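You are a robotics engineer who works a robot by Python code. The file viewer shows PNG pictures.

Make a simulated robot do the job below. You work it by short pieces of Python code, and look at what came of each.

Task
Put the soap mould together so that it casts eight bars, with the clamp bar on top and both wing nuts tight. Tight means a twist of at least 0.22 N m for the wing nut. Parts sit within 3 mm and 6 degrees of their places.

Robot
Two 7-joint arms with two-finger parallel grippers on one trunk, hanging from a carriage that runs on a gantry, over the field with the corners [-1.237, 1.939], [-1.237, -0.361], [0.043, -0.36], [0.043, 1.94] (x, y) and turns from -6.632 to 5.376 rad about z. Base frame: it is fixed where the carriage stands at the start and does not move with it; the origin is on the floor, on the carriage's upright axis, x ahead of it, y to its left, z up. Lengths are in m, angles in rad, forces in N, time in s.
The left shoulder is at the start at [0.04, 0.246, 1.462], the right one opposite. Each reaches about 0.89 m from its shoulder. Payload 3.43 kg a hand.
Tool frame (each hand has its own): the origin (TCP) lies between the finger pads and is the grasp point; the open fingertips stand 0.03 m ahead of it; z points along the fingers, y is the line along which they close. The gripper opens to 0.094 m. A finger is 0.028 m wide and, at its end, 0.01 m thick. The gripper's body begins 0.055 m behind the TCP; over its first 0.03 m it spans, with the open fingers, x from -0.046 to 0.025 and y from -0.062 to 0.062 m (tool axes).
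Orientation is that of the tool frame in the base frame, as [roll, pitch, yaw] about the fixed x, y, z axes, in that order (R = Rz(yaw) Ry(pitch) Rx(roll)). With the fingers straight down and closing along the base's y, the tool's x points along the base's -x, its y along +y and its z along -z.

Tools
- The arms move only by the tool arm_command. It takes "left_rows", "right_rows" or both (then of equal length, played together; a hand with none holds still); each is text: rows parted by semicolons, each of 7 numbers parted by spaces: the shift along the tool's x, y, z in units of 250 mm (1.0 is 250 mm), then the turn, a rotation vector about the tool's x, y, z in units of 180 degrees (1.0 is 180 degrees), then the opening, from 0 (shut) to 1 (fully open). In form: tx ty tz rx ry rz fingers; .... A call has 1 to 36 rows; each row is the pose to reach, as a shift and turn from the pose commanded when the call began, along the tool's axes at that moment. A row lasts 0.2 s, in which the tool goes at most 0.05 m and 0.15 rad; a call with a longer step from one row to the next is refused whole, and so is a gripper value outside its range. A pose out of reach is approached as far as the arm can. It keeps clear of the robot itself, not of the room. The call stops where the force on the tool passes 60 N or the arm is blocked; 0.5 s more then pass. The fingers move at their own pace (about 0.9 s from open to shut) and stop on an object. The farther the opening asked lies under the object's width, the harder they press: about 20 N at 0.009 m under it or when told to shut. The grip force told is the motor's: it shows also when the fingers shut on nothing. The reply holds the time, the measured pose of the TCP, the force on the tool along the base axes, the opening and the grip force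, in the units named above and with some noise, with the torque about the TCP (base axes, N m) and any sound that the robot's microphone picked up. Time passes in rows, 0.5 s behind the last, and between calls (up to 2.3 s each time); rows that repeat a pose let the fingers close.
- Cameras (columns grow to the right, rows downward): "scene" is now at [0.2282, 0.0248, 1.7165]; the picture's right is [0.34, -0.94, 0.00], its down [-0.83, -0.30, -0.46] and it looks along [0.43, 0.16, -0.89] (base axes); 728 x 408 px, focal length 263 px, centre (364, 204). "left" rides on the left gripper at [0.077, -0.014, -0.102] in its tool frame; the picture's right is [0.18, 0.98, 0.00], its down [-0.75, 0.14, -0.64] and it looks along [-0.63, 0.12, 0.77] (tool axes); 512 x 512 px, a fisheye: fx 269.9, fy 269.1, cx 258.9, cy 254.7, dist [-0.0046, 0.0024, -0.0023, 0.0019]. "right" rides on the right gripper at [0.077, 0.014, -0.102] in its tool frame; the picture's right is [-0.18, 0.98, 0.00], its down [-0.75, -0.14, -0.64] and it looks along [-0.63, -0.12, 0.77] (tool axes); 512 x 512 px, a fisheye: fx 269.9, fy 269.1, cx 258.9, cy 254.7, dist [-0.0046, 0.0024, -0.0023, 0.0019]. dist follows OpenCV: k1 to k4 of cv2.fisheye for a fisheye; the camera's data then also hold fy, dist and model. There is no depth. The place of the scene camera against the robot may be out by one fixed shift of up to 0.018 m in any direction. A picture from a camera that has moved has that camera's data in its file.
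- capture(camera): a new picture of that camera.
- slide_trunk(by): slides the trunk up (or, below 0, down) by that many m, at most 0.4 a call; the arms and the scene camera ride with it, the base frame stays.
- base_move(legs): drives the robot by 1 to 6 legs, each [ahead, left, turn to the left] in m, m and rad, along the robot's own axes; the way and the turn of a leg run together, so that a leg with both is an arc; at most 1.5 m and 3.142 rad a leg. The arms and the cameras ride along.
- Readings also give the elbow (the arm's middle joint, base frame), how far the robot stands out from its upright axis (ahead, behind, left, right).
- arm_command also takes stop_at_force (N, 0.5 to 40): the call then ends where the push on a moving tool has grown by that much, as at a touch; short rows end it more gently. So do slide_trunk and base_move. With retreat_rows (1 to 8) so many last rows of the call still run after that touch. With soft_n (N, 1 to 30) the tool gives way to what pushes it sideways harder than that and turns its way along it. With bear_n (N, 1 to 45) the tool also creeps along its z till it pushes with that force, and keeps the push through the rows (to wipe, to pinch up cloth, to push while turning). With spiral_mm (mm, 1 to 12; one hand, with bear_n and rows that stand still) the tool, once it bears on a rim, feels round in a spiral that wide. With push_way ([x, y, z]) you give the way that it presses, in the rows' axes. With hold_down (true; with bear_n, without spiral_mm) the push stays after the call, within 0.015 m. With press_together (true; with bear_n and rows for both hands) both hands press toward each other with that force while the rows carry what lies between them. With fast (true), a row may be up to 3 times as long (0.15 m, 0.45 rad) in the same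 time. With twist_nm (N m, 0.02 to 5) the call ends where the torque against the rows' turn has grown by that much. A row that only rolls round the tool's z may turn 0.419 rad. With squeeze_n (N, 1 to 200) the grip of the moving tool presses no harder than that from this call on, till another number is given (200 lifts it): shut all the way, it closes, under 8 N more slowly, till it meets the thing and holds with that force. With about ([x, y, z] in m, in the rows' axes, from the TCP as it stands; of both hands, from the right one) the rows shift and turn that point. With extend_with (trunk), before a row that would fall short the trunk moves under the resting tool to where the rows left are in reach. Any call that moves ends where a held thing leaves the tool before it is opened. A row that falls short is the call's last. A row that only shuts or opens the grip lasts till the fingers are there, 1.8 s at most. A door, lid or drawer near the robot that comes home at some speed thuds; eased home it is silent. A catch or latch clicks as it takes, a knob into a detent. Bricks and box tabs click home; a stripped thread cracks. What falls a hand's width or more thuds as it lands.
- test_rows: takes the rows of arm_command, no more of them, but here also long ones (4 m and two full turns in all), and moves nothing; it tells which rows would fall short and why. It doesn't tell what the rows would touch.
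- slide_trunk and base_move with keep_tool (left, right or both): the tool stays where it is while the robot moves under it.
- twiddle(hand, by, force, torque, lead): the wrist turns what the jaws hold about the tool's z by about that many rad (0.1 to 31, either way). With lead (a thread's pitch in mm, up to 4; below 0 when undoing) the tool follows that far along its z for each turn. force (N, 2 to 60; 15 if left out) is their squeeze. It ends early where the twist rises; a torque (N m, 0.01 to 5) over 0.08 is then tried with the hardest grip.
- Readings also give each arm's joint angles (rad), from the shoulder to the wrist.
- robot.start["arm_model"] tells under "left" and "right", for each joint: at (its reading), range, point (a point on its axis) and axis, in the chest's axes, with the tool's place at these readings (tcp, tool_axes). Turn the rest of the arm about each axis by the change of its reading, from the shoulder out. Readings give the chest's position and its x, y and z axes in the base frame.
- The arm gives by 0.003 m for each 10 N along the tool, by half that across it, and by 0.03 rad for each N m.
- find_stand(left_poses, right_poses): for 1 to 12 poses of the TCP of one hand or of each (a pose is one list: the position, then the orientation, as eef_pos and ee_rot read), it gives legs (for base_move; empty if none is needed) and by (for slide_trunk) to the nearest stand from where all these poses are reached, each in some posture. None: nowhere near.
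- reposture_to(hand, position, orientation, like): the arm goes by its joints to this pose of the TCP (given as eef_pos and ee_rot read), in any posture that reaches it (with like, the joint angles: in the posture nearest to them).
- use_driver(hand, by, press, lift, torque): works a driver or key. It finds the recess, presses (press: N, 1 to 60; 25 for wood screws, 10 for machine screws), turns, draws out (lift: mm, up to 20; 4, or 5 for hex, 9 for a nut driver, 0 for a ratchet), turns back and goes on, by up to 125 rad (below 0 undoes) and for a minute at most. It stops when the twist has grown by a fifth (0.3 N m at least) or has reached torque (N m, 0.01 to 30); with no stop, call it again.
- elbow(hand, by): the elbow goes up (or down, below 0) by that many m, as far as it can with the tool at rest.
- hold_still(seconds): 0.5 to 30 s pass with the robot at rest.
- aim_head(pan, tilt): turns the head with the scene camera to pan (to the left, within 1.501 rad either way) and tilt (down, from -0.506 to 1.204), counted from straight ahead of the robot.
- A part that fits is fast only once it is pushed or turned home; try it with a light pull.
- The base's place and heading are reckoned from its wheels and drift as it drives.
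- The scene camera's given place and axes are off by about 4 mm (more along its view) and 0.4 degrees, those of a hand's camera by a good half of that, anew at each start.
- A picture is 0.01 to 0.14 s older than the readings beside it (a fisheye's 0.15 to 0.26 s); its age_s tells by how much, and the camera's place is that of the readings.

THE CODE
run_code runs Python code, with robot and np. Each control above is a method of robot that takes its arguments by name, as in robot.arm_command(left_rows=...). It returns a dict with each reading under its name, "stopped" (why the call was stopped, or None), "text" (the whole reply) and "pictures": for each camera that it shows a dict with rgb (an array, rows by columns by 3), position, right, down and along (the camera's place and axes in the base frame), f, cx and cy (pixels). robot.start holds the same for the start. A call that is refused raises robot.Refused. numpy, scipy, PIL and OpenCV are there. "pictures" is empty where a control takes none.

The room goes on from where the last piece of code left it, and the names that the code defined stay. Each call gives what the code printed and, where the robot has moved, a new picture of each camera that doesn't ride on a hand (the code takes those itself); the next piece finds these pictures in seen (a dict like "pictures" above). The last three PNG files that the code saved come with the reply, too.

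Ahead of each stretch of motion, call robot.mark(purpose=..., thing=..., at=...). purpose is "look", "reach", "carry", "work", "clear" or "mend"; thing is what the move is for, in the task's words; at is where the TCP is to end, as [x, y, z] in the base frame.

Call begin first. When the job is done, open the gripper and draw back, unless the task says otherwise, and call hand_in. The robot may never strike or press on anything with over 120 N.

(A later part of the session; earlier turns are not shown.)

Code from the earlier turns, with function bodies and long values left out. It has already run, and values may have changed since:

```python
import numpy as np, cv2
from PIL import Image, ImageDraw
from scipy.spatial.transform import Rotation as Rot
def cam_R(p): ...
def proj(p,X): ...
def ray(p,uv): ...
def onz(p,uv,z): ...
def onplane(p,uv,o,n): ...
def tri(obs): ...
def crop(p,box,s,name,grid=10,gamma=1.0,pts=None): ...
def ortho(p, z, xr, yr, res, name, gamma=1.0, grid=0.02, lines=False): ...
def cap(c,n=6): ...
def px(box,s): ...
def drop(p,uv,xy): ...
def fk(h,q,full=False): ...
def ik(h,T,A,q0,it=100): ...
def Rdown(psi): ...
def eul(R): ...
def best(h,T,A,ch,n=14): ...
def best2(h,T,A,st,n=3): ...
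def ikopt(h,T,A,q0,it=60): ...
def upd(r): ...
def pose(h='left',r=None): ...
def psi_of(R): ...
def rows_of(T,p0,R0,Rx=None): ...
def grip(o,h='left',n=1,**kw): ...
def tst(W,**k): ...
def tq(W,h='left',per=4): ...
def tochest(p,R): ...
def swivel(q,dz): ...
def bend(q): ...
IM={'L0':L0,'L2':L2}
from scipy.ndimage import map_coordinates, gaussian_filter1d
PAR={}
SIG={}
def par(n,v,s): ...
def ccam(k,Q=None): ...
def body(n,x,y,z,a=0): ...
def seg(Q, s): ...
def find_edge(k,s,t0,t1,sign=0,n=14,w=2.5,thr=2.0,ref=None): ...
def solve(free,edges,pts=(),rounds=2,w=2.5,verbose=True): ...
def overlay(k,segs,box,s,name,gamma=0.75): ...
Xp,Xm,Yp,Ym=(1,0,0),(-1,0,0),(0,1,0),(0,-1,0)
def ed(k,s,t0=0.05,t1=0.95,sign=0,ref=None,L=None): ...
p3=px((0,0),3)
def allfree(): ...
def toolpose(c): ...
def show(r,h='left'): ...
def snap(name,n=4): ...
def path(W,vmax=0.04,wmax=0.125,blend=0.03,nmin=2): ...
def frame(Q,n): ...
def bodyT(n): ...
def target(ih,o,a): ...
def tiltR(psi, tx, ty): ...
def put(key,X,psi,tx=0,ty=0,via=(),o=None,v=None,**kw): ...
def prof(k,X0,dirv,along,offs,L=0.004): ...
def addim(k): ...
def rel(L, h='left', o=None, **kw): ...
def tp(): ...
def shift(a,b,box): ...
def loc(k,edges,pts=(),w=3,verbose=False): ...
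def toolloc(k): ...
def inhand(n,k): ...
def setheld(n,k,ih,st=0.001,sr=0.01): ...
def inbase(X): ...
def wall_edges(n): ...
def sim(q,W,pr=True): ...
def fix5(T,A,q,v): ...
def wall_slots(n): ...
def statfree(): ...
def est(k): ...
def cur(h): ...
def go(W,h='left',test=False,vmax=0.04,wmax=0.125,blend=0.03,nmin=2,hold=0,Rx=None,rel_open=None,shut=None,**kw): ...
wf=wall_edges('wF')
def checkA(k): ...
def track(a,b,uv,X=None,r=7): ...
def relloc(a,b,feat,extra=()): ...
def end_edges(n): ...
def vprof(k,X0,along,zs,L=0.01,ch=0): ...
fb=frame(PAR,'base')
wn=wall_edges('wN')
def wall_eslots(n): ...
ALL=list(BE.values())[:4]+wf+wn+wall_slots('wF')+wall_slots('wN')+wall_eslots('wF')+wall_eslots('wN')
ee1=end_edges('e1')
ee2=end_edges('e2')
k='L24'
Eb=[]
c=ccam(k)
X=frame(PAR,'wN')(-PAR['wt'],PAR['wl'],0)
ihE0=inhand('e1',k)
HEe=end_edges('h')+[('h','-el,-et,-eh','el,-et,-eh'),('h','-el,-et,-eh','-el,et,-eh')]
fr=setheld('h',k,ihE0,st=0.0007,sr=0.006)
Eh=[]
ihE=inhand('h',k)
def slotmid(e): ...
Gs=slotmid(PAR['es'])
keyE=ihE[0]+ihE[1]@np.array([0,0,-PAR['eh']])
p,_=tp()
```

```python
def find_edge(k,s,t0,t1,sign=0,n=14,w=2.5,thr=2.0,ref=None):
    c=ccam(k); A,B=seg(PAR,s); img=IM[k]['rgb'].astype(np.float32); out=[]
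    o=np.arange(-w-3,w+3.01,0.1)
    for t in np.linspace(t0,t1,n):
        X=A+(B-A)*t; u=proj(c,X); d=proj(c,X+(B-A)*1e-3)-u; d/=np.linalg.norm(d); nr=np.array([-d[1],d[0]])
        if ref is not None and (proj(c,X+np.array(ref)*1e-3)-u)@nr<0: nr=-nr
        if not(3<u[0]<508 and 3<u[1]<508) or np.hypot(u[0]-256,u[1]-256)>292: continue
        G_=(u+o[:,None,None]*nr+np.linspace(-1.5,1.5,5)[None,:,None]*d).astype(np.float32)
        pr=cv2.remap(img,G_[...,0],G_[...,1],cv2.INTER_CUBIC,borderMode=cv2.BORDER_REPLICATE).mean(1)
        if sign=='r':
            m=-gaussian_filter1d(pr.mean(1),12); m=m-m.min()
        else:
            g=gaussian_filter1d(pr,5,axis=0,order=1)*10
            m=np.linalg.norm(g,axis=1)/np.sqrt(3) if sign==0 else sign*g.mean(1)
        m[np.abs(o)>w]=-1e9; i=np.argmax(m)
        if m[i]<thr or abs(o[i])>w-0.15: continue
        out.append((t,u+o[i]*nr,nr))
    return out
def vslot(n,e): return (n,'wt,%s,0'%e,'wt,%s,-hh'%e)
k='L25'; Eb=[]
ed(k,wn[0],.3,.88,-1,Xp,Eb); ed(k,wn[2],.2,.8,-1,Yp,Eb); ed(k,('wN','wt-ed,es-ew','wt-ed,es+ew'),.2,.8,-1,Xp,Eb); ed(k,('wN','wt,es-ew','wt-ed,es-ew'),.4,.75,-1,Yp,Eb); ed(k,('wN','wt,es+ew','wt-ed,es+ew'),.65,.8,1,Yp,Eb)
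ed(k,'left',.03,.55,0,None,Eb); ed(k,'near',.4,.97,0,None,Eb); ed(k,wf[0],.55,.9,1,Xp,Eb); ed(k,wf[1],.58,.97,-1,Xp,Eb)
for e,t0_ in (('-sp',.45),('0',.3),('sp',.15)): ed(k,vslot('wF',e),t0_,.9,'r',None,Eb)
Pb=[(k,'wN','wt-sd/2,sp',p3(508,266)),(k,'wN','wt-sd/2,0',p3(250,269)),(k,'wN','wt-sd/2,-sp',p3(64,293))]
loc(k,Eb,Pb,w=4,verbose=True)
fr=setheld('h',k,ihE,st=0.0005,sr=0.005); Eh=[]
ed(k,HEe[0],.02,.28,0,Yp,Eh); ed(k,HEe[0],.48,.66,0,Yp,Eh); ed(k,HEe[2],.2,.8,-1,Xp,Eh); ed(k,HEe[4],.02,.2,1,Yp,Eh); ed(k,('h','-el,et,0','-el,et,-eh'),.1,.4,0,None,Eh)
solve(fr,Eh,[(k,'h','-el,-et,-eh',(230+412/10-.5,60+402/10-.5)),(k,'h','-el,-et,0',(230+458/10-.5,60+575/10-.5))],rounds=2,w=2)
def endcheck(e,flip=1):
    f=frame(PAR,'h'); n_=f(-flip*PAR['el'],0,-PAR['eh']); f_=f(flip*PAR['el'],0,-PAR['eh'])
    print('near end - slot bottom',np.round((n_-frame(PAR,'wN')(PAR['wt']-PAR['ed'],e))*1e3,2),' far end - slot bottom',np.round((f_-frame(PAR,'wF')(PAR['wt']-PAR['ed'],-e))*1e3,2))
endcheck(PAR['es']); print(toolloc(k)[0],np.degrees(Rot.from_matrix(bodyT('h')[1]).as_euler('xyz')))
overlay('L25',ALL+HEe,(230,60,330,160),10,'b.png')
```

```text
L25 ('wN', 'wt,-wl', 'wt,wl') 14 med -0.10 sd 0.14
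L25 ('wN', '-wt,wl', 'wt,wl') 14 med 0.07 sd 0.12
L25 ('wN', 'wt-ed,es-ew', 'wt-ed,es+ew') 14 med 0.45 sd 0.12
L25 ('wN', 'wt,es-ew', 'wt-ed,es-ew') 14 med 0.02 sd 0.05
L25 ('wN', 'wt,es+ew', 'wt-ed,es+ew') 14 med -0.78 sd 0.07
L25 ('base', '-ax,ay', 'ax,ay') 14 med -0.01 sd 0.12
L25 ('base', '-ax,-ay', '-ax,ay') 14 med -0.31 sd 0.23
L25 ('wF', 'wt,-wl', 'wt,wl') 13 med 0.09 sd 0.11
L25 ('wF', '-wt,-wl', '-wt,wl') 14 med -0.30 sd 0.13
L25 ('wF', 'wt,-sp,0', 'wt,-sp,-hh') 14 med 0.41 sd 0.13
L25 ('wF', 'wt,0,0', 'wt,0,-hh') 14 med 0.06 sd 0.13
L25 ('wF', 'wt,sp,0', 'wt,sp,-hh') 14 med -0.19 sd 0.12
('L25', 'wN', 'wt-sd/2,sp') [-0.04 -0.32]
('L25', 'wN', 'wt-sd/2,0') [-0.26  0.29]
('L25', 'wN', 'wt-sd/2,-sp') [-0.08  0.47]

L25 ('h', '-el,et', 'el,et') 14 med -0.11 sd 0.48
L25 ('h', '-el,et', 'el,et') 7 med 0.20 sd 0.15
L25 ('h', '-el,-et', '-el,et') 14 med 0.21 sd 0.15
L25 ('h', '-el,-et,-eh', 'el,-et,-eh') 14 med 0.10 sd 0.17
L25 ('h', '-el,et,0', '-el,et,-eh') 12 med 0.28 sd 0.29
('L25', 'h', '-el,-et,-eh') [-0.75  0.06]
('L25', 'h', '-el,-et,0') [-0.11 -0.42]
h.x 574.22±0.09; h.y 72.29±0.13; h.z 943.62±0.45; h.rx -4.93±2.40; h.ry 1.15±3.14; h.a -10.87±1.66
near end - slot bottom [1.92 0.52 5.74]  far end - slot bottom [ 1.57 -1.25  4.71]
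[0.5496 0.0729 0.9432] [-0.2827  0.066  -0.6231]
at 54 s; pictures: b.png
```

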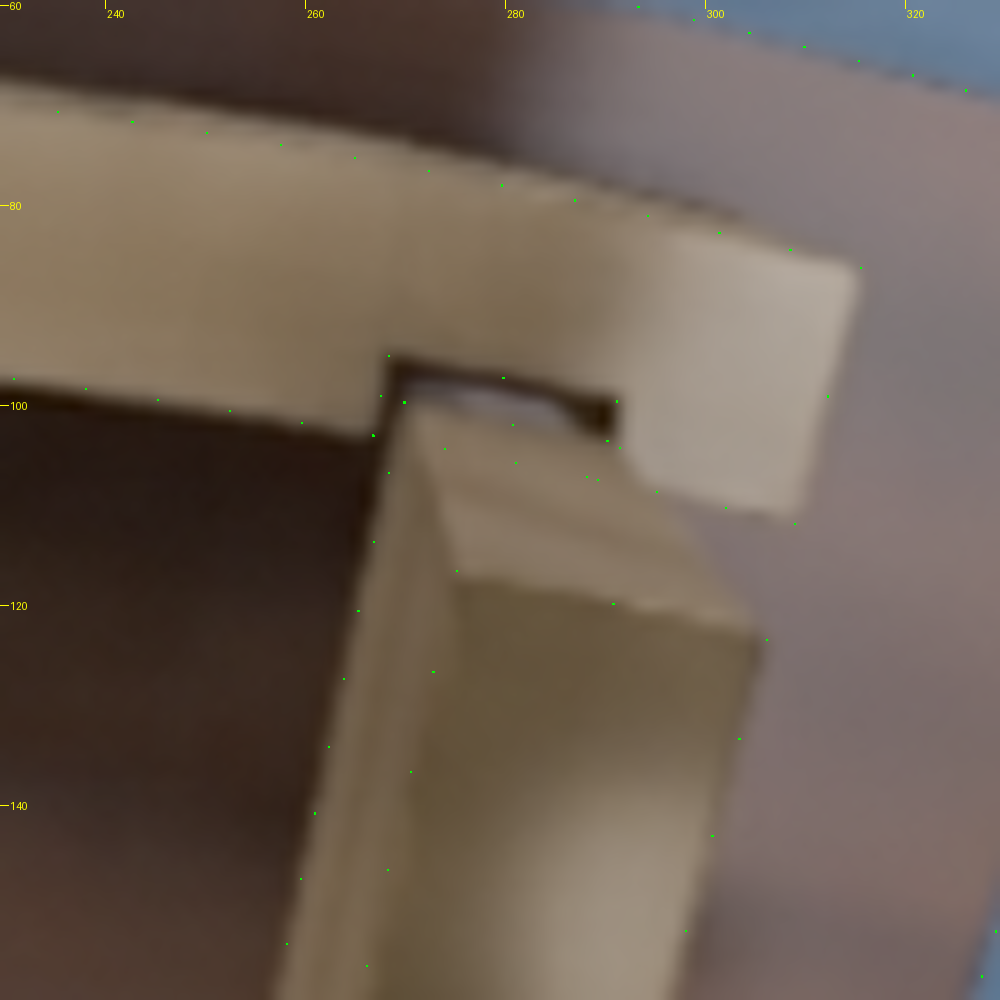

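```python
for k_ in ('L24','L25'):
    for row in (130,150,170,190,265,275,285):
        c0=int(round(np.interp(row,[130,190,265,285],[303,288,266,261])))
        g=IM[k_]['rgb'][row-1:row+2,c0-5:c0+6].mean(0)
        print(k_,row,c0-5,' '.join('%3.0f'%v for v in g[:,0]),'|',' '.join('%3.0f'%v for v in g[:,2]))
im=Image.new('RGB',(1200,1100)); setheld('g','L24',ihE)
im.paste(crop(IM['L24'],(220,80,340,300),5,None,gamma=0.6),(0,0)); im.paste(overlay('L25',HEe,(220,80,340,300),5,None,gamma=0.6),(600,0)); im.save('a.png')
print(np.degrees(psi_of(toolloc('L25')[1])),np.degrees(psi_of(toolloc('L24')[1])))
```

```text
L24 130 298  93  93  94  94  94  89  76  66  59  56  56 |  58  58  58  58  60  62  65  77  92 101 106
L24 150 293  92  93  94  93  91  83  67  50  40  36  36 |  56  57  58  58  59  60  62  65  71  74  76
L24 170 288  89  89  88  88  84  73  53  31  23  23  23 |  54  54  54  54  54  53  49  45  48  53  54
L24 190 283  84  84  84  82  77  63  42  26  21  21  20 |  51  51  51  51  53  53  50  48  50  51  49
L24 265 261  45  44  42  40  38  35  25  11   6   6   6 |  29  27  26  25  24  23  18   8   6   6   7
L24 275 259  71  70  69  67  61  58  61  59  46  20   5 |  46  45  45  47  53  68  89  95  77  38  13
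L24 285 256  88  87  86  82  74  64  60  61  59  60  61 |  56  56  55  56  59  69  87 104 109 110 106
L25 130 298  84  85  85  85  84  82  82  91  98  99  98 |  48  49  48  49  49  49  55  70  80  83  82
L25 150 293 134 134 132 132 130 117  97  82  78  80  82 | 101 101  99  98  96  84  68  59  59  63  65
L25 170 288 124 126 127 128 124 113  99  92  92  94  96 |  88  90  91  91  87  77  64  60  61  63  65
L25 190 283 103 105 107 107 100  83  71  69  71  73  75 |  69  71  73  73  68  55  48  49  52  54  56
L25 265 261  48  47  45  44  43  37  25   9   3   2   2 |  35  34  33  32  32  28  19   7   3   4   4
L25 275 259  79  78  77  76  75  73  70  64  49  22   6 |  54  53  53  52  50  49  49  47  38  18   7
L25 285 256  95  94  94  93  90  88  90  93  92  92  89 |  65  65  64  63  60  56  56  58  57  58  60
-0.05046987051233358 0.2901462682228692
at 54 s; pictures: a.png
```

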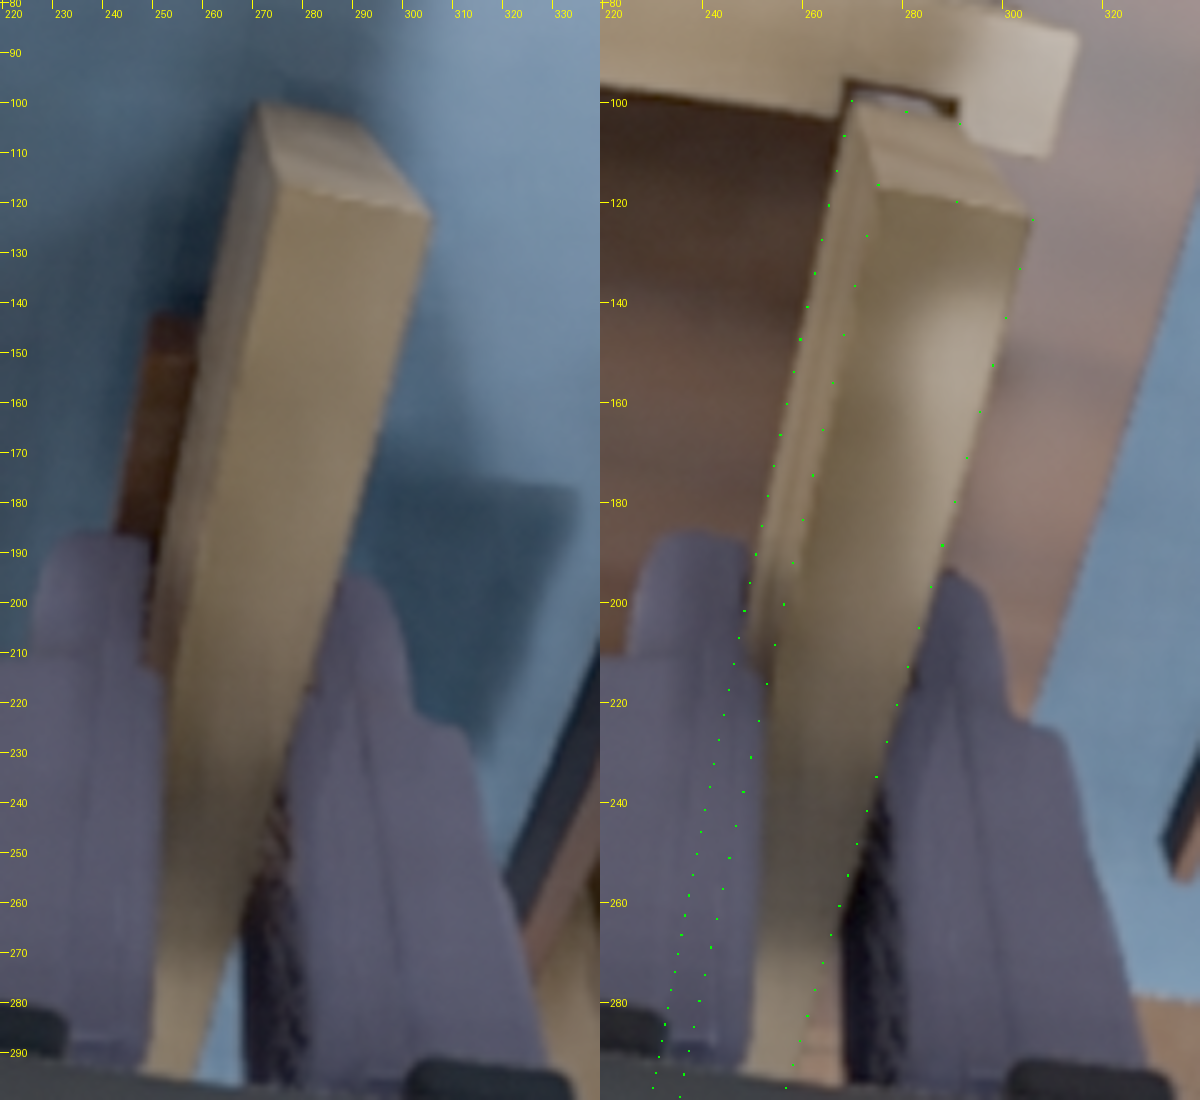

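```python
ihE=inhand('h','L25'); ihE=(ihE[0],Rot.from_euler('z',np.radians(-0.22)).as_matrix()@ihE[1]); ihE[0][1]+=0.0865*np.radians(0.22)
setheld('h','L25',ihE); endcheck(PAR['es'])
rel([(-1.0,0,-1.8,0.22),(-1.6,0,-3,0.35),(-1.6,0,-3,0.35),(-1.6,0,-3,0.35)])
def locE1(k):
    Eb=[]
    ed(k,wn[0],.3,.88,-1,Xp,Eb); ed(k,wn[2],.2,.8,-1,Yp,Eb); ed(k,('wN','wt-ed,es-ew','wt-ed,es+ew'),.2,.8,-1,Xp,Eb); ed(k,('wN','wt,es-ew','wt-ed,es-ew'),.4,.75,-1,Yp,Eb)
    ed(k,'left',.03,.55,0,None,Eb); ed(k,'near',.4,.97,0,None,Eb); ed(k,wf[0],.6,.9,1,Xp,Eb); ed(k,wf[1],.62,.97,-1,Xp,Eb)
    for e,t0_ in (('-sp',.55),('0',.35),('sp',.15)): ed(k,vslot('wF',e),t0_,.9,'r',None,Eb)
    Pb=[(k,'wN',e,track('L25',k,uv,frame(PAR,'wN')(*eval(e,{},PAR)))) for e,uv in (('wt-sd/2,sp',p3(508,266)),('wt-sd/2,0',p3(250,269)))]
    loc(k,Eb,Pb,w=3.5,verbose=False)
    print('moved',(toolloc(k)[0]-toolloc('L25')[0])*1e3,np.degrees(Rot.from_matrix(toolloc(k)[1]@toolloc('L25')[1].T).as_rotvec()))
    setheld('h',k,ihE); endcheck(PAR['es'])
snap('L26'); locE1('L26')
overlay('L26',ALL+HEe,(230,60,330,160),10,'b.png')
```

```text
near end - slot bottom [1.92 0.52 5.74]  far end - slot bottom [ 1.57 -0.59  4.72]
t 55.2 stop None | p [0.5468 0.0725 0.9399] psi 0.43 tilt [0.11 0.11] F [-1.3, 0.4, -0.9] T [-0.02, 0.02, 0.0] w 0.0157 gf 19.8 q [ 0.08 -0.    0.12  1.4   0.13 -1.47  0.01]

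moved [-2.224  -0.2969 -3.78  ] [-0.0462  0.1392  0.4092]
near end - slot bottom [-0.42 -0.26  2.11]  far end - slot bottom [-0.76 -0.13  0.67]
at 55 s; pictures: scene, b.png
```

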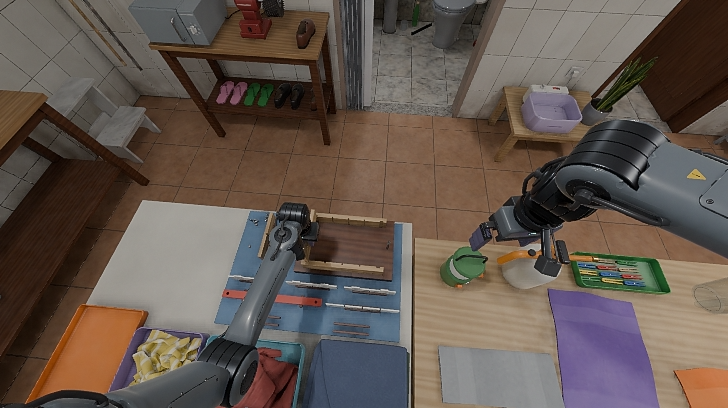

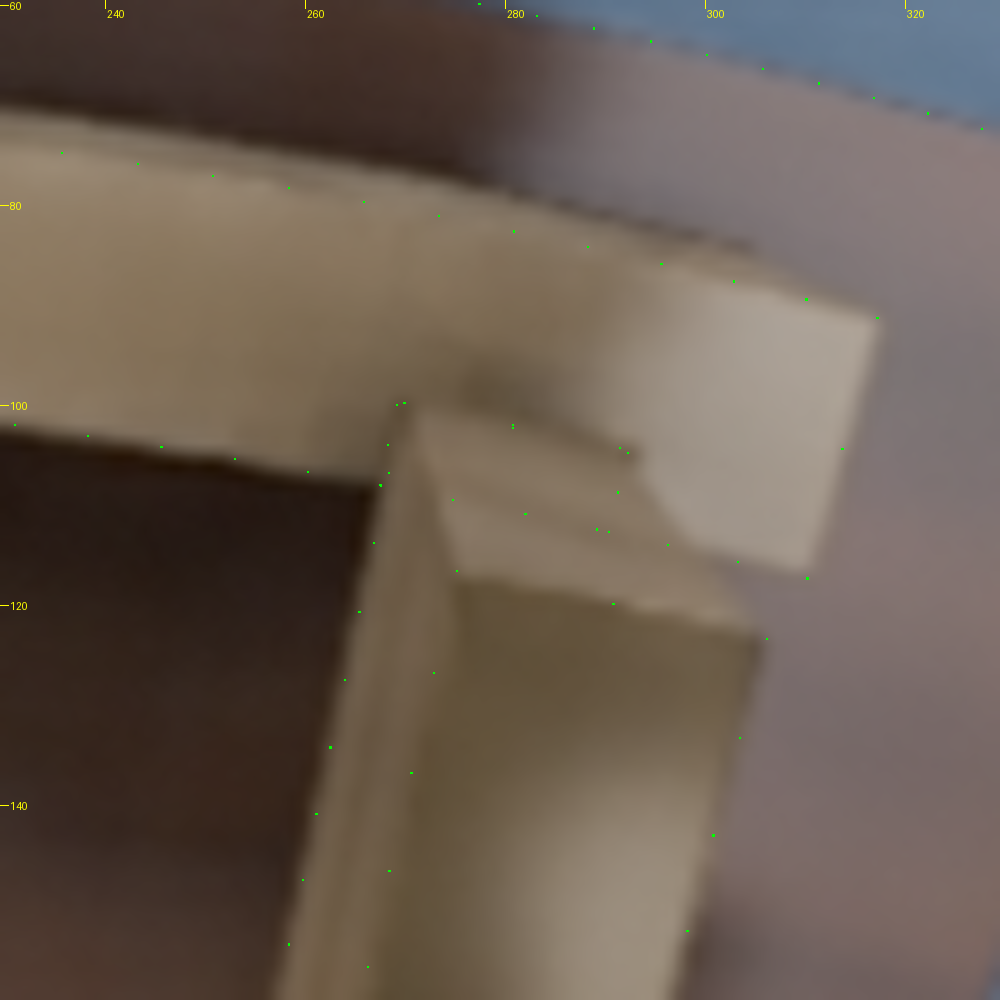

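```python
zs_=[0.8,1.8,2.8,4,5.5,8,12,17,22,27,32,37,42,46,49,51,52.5,54,55.5]
rel([(0.45,0.2,-z) for z in zs_],stop_at_force=5)
```

```text
t 59.5 stop stopped in row 19 (left hand): the force on the tool changed by as much as was asked; the commanded pose now lies on the row's line, as far along as the tool got | p [0.548  0.0722 0.8884] psi 0.43 tilt [-0.01  0.11] F [0.4, 0.0, 0.3] T [-0.03, 0.04, -0.06] w 0.0157 gf 20.4 q [ 0.12 -0.01  0.15  1.2   0.11 -1.32  0.01]
    ["stopped in row 19 (left hand): the force on the tool changed by as much as was asked; the commanded pose now lies on the row's line, as far along as the tool got"]
at 60 s; pictures: scene
```

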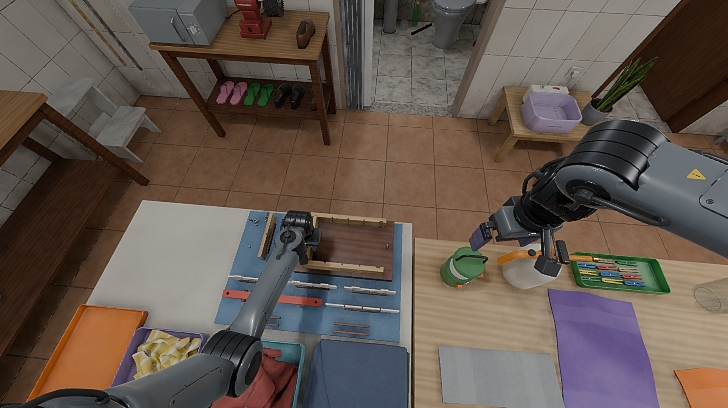

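```python
snap('L27'); 
PAR['eh']=0.05; SIG['eh']=(0.05,0.0003)
p,_=tp()
robot.mark(purpose='clear',thing='end wall',at=[0.55,0.13,0.97])
OPEN=0.28
go([(p[0],p[1],0.935,0.005,OPEN),(0.549,0.085,0.968,0.003,OPEN),(0.553,0.18,0.965,0,0.3),(0.556,0.245,0.945,0,0.3),(0.556,0.2504,0.91,0,0.3,0.025)],rel_open=OPEN,hold=1)
snap('L28')
overlay('L27',ALL,(0,0,512,300),3,'a.png')
overlay('L28',ALL+ee2,(0,0,512,300),3,'b.png')
```

```text
t 62.8 stop None | p [0.5559 0.2515 0.9105] psi -0.21 tilt [-0.08  0.22] F [-0.5, 0.1, -0.7] T [-0.01, 0.02, 0.01] w 0.0278 gf 0.1 q [ 0.15  0.1   0.54  1.19 -0.04 -1.37 -0.26]
at 63 s; pictures: scene, a.png, b.png
```

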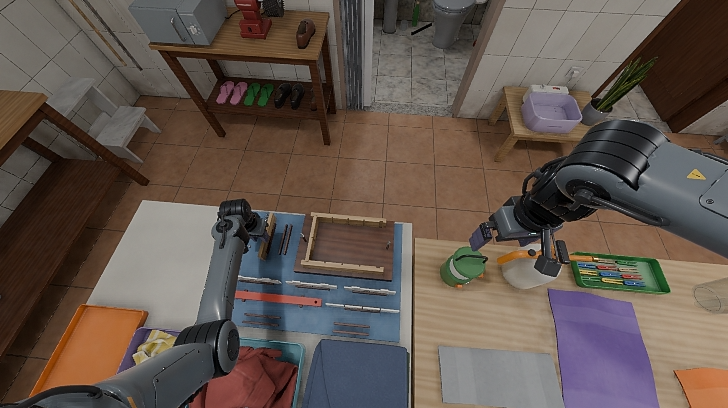

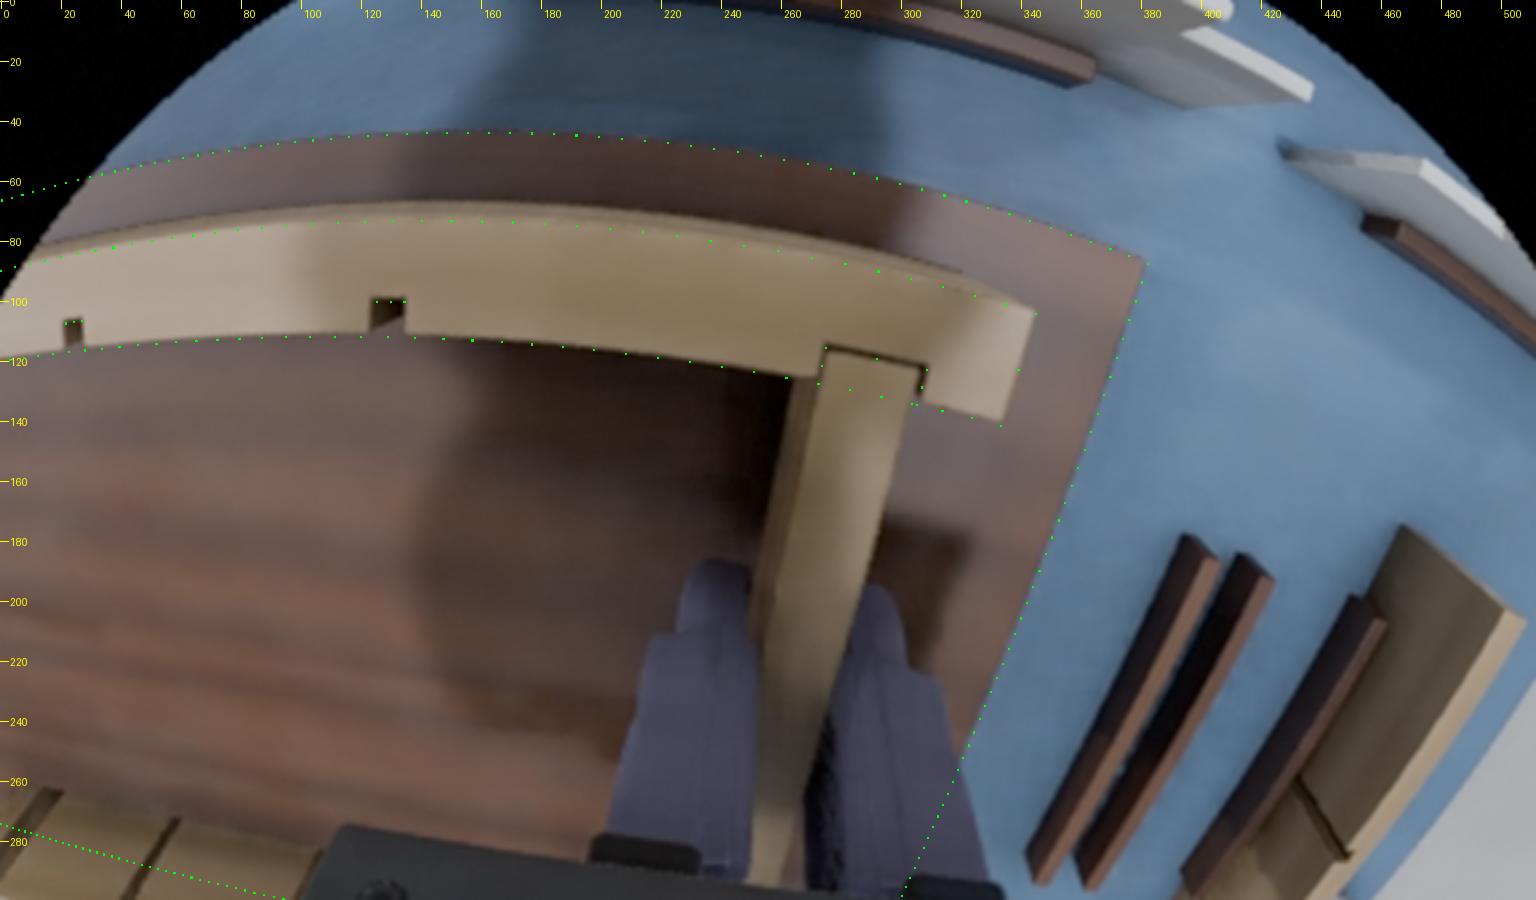

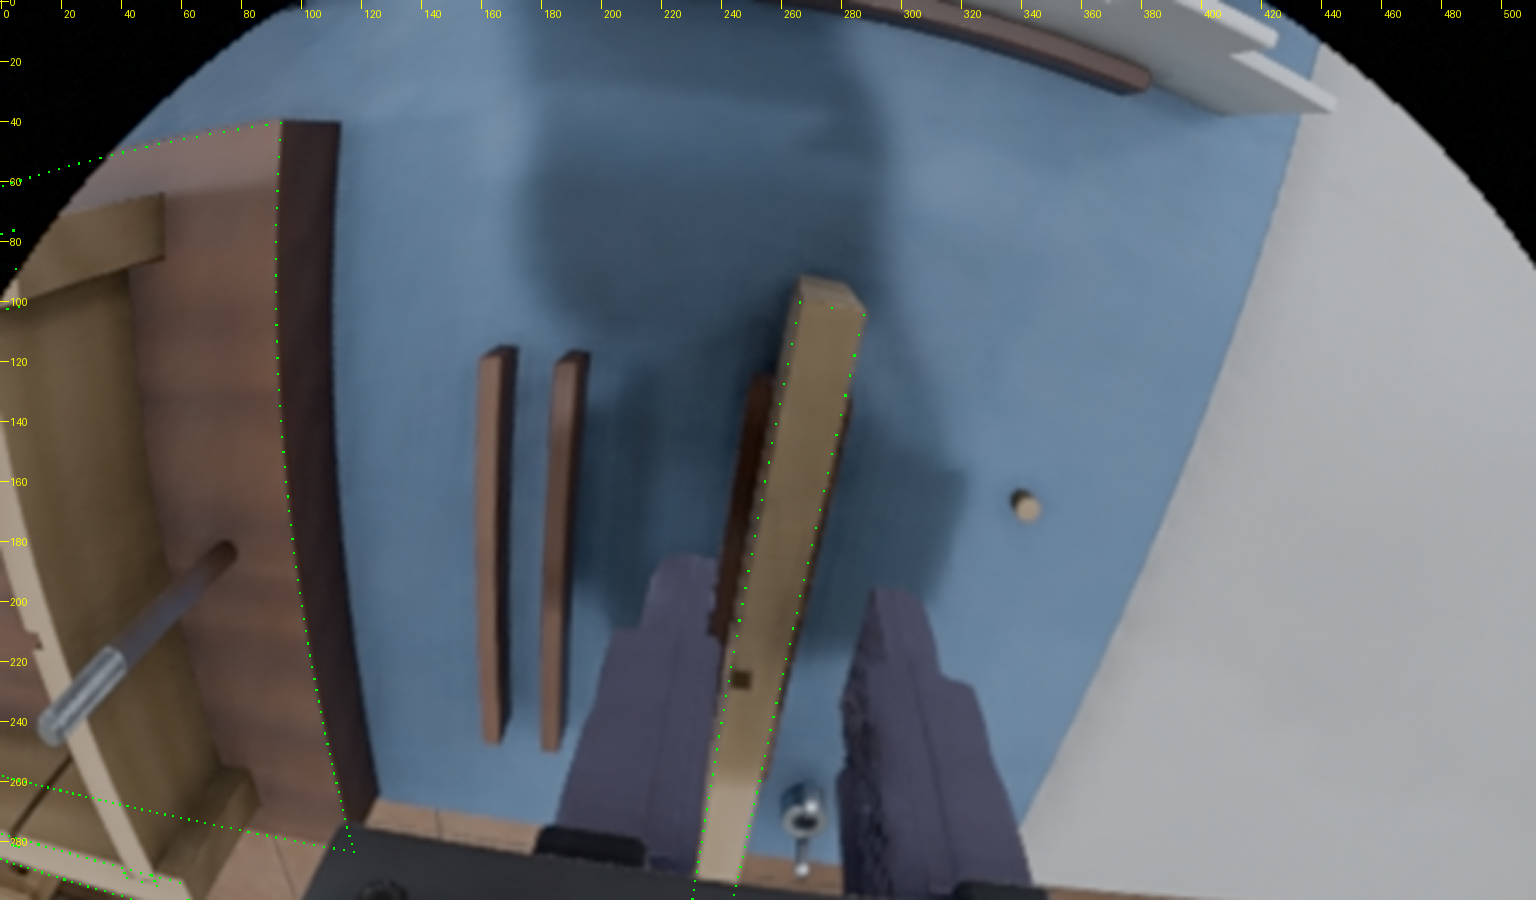

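```python
k='L28'; Eb=[]
ed(k,'left',.03,.85,-1,Yp,Eb); ed(k,'near',.85,.97,0,None,Eb); ed(k,ee2[0],.05,.9,-1,Yp,Eb); ed(k,ee2[1],.05,.9,1,Yp,Eb); ed(k,ee2[2],.25,.75,-1,Xp,Eb)
loc(k,Eb,[(k,'e2','0,-et+nd/2',p3(741,680)),(k,'base','0,sy,sh',p3(51,730))],verbose=True); est(k); print(toolloc(k)[0])
robot.mark(purpose='reach',thing='second end wall',at=[0.556,0.2504,0.859])
go([(0.556,0.2504,0.88,0.001,0.28),(0.556,0.2504,0.8595,0.001,0.27,0.015)],vmax=0.03,shut=0)
snap('L29')
k='L29'; Eb=[]; ed(k,'left',.03,.7,-1,Yp,Eb); ed(k,'near',.9,.98,0,None,Eb); loc(k,Eb)
def fitend(k,ih_,free=True):
    fr=setheld('h',k,ih_,st=0.0007,sr=0.005); Eh=[]
    ed(k,HEe[0],.02,.28,0,Yp,Eh); ed(k,HEe[0],.48,.66,0,Yp,Eh); ed(k,HEe[1],.02,.25,1,Yp,Eh); ed(k,HEe[2],.2,.8,-1,Xp,Eh); ed(k,HEe[4],.02,.2,1,Yp,Eh); ed(k,HEe[5],.2,.8,1,Xp,Eh)
    solve(fr,Eh,[],rounds=3,w=3); o=inhand('h',k); print(o[0],np.degrees(Rot.from_matrix(o[1]).as_euler('xyz'))); return o
ih2_0=inhand('e2',k); print(ih2_0[0],np.degrees(Rot.from_matrix(ih2_0[1]).as_euler('xyz')))
ih2=fitend(k,ih2_0)
overlay(k,HEe,(220,80,340,300),5,'a.png',gamma=0.6)
```

```text
L28 ('base', '-ax,ay', 'ax,ay') 14 med 0.37 sd 0.24
L28 ('base', '-ax,-ay', '-ax,ay') 9 med 0.04 sd 0.30
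L28 ('e2', '-el,et', 'el,et') 13 med -0.09 sd 0.13
L28 ('e2', '-el,-et', 'el,-et') 9 med -0.01 sd 0.63
L28 ('e2', '-el,-et', '-el,et') 11 med -0.54 sd 0.67
('L28', 'e2', '0,-et+nd/2') [-0.33  0.1 ]
('L28', 'base', '0,sy,sh') [-0.09  0.88]

[0.5559 0.2514 0.9107]
t 64.5 stop None | p [0.5554 0.2495 0.8602] psi -0.18 tilt [ 0.17 -0.27] F [0.3, 0.7, -0.1] T [0.04, 0.01, 0.0] w 0.0158 gf 20.2 q [ 0.21  0.14  0.54  0.95 -0.04 -1.19 -0.26]

[-0.0256 -0.0004  0.001 ] [-179.741    -0.159   179.7695]
L29 ('h', '-el,et', 'el,et') 14 med 0.02 sd 0.44
L29 ('h', '-el,et', 'el,et') 7 med 0.00 sd 0.17
L29 ('h', '-el,-et', 'el,-et') 14 med -0.10 sd 0.23
L29 ('h', '-el,-et,-eh', 'el,-et,-eh') 14 med 0.08 sd 0.43
L29 ('h', '-el,-et,-eh', '-el,et,-eh') 14 med -0.30 sd 0.51
h.x 582.07±0.24; h.y 250.98±0.13; h.z 858.93±0.56; h.rx -4.04±2.45; h.ry -2.50±4.59; h.a -1.56±1.68
[-0.027   0.0002  0.0008] [-179.9732   -0.0165  179.9502]
at 65 s; pictures: scene, a.png
```

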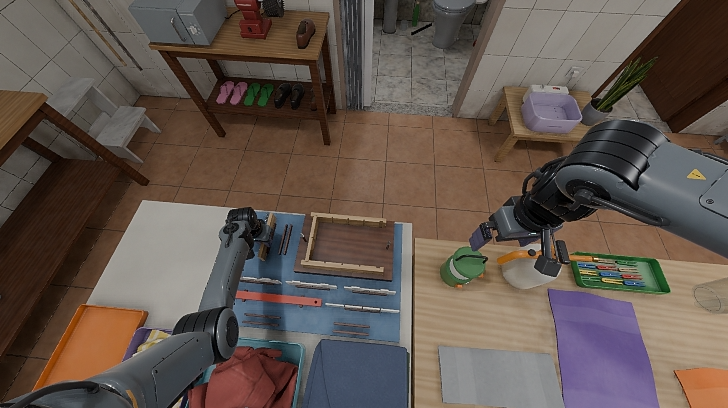

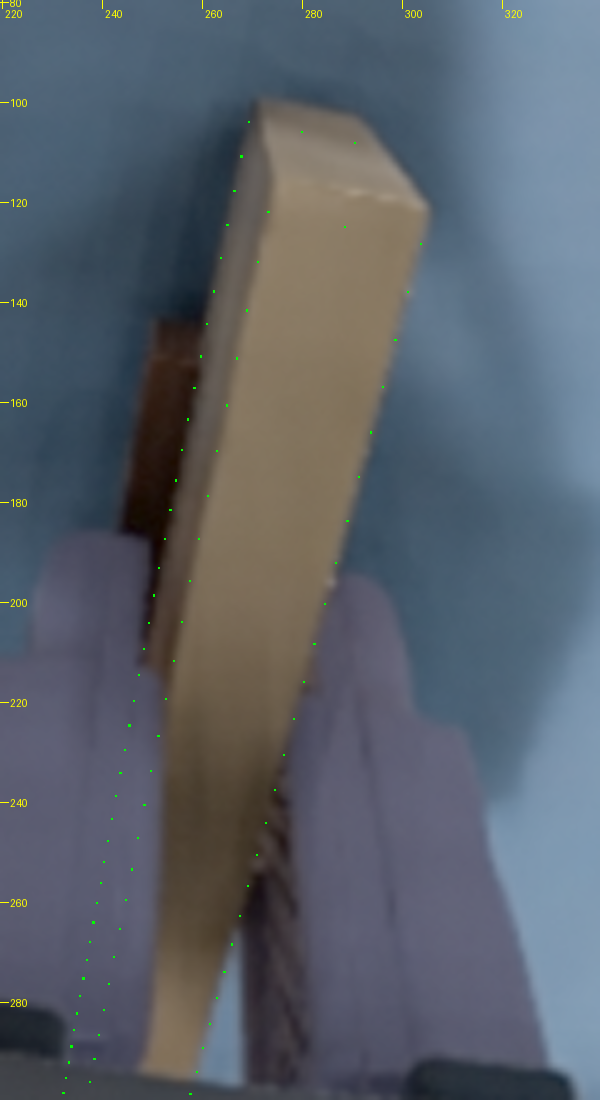

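```python
pq=px((220,80),5)
def fitend2(k,ih_,P4,st=0.002):
    fr=setheld('h',k,ih_,st=st,sr=0.004); Eh=[]
    ed(k,HEe[0],.05,.28,0,Yp,Eh); ed(k,HEe[0],.48,.66,0,Yp,Eh); ed(k,HEe[4],.05,.2,1,Yp,Eh)
    solve(fr,Eh,[(k,'h',e,uv) for e,uv in zip(('-el,-et,-eh','-el,et,-eh','-el,-et,0','-el,et,0'),P4) if uv is not None],rounds=2,w=2)
    o=inhand('h',k); print(o[0],np.degrees(Rot.from_matrix(o[1]).as_euler('xyz'))); return o
ih2=fitend2('L29',ih2_0,[pq(259,99),pq(357,116),pq(275,179),pq(429,206)])
overlay('L29',HEe,(220,80,340,300),5,'a.png',gamma=0.6)
Gs=slotmid(-PAR['es']); Gs[0]=0.5729; print(Gs)
key2=ih2[0]+ih2[1]@np.array([0,0,-PAR['eh']]); print(key2)
p,_=tp()
V=[(p[0],p[1],0.882,-0.003,0,0.012),(0.556,0.247,0.955,-0.05,0),(0.558,0.215,0.988,-0.35,0),(0.595,-0.15,0.988,-np.pi+0.12,0),(0.597,-0.172,0.972,-np.pi,0,0.02)]
put(key2,Gs+[0,0,0.004],-np.pi,0.0,0.0,via=V,v=0.01,blend=0.02,hold=1,wmax=0.14,test=True);
```

```text
L29 ('h', '-el,et', 'el,et') 14 med -0.21 sd 0.39
L29 ('h', '-el,et', 'el,et') 8 med 0.02 sd 0.12
L29 ('h', '-el,-et,-eh', 'el,-et,-eh') 14 med 0.18 sd 0.33
('L29', 'h', '-el,-et,-eh') [-0.97 -0.44]
('L29', 'h', '-el,et,-eh') [0.71 0.44]
('L29', 'h', '-el,-et,0') [ 0.1  -0.53]
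('L29', 'h', '-el,et,0') [-0.13  0.53]
h.x 579.28±0.19; h.y 251.14±0.21; h.z 858.03±1.02; h.rx -3.37±2.50; h.ry 0.35±2.80; h.a 0.18±1.54
[-0.0243  0.0004  0.0017] [-179.9342   -0.1795  179.8497]
[ 0.5729 -0.1723  0.8889]
[-0.0241  0.0004  0.0517]
32 rows: every row is in reach
at 65 s; pictures: scene, a.png
```

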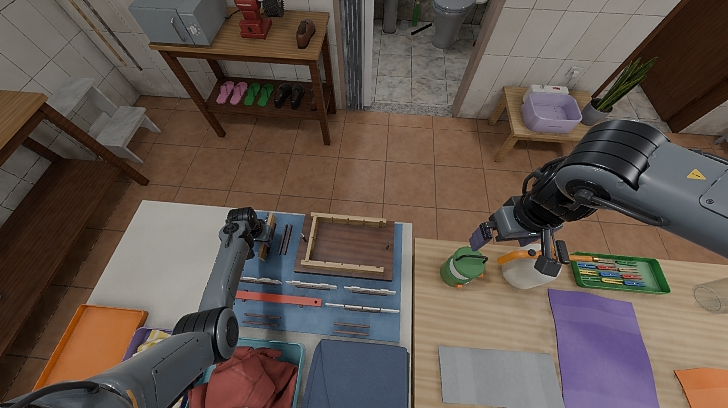

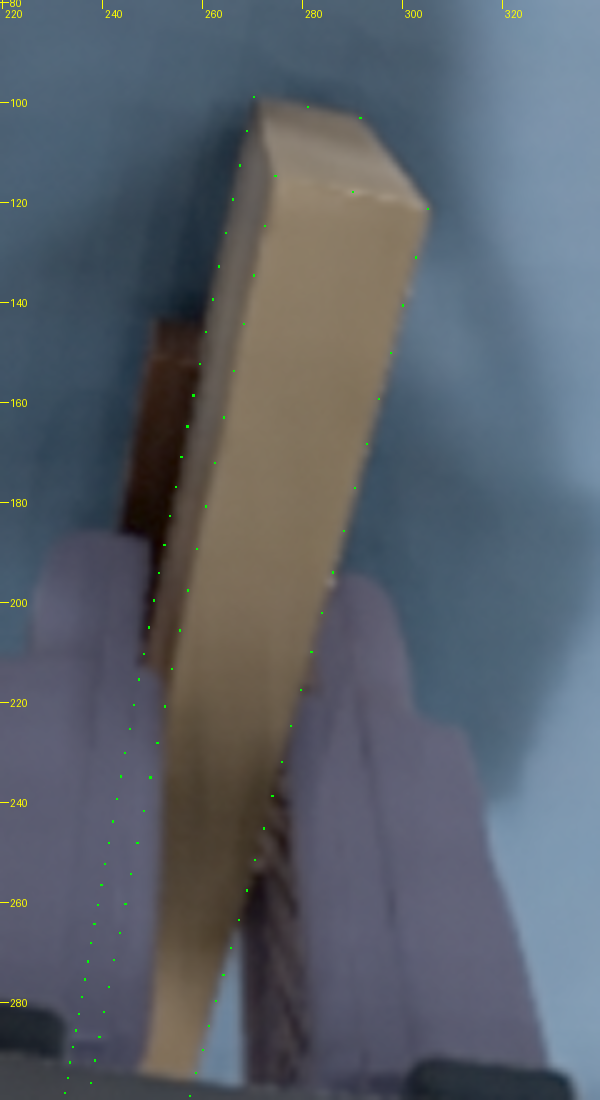

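```python
robot.mark(purpose='carry',thing='second end wall',at=[0.597,-0.172,0.890])
put(key2,Gs+[0,0,0.004],-np.pi,0.0,0.0,via=V,v=0.01,blend=0.02,hold=2,wmax=0.14)
snap('L30'); setheld('h','L30',ih2)
overlay('L30',ALL+HEe,(0,0,512,300),3,'a.png')
overlay('L30',ALL+HEe,(230,60,330,160),10,'b.png')
```

```text
t 71.3 stop None | p [ 0.5981 -0.1719  0.944 ] psi -179.84 tilt [ 0.19 -0.04] F [0.1, 0.2, -1.6] T [0.02, -0.01, 0.0] w 0.0158 gf 20.0 q [ 0.72 -0.05 -0.54  0.53 -0.72 -1.09 -1.78]
   key at [ 0.5742 -0.1724  0.8922] err mm [ 1.28 -0.18 -0.74] dpsi 0.16
at 71 s; pictures: scene, a.png, b.png
```

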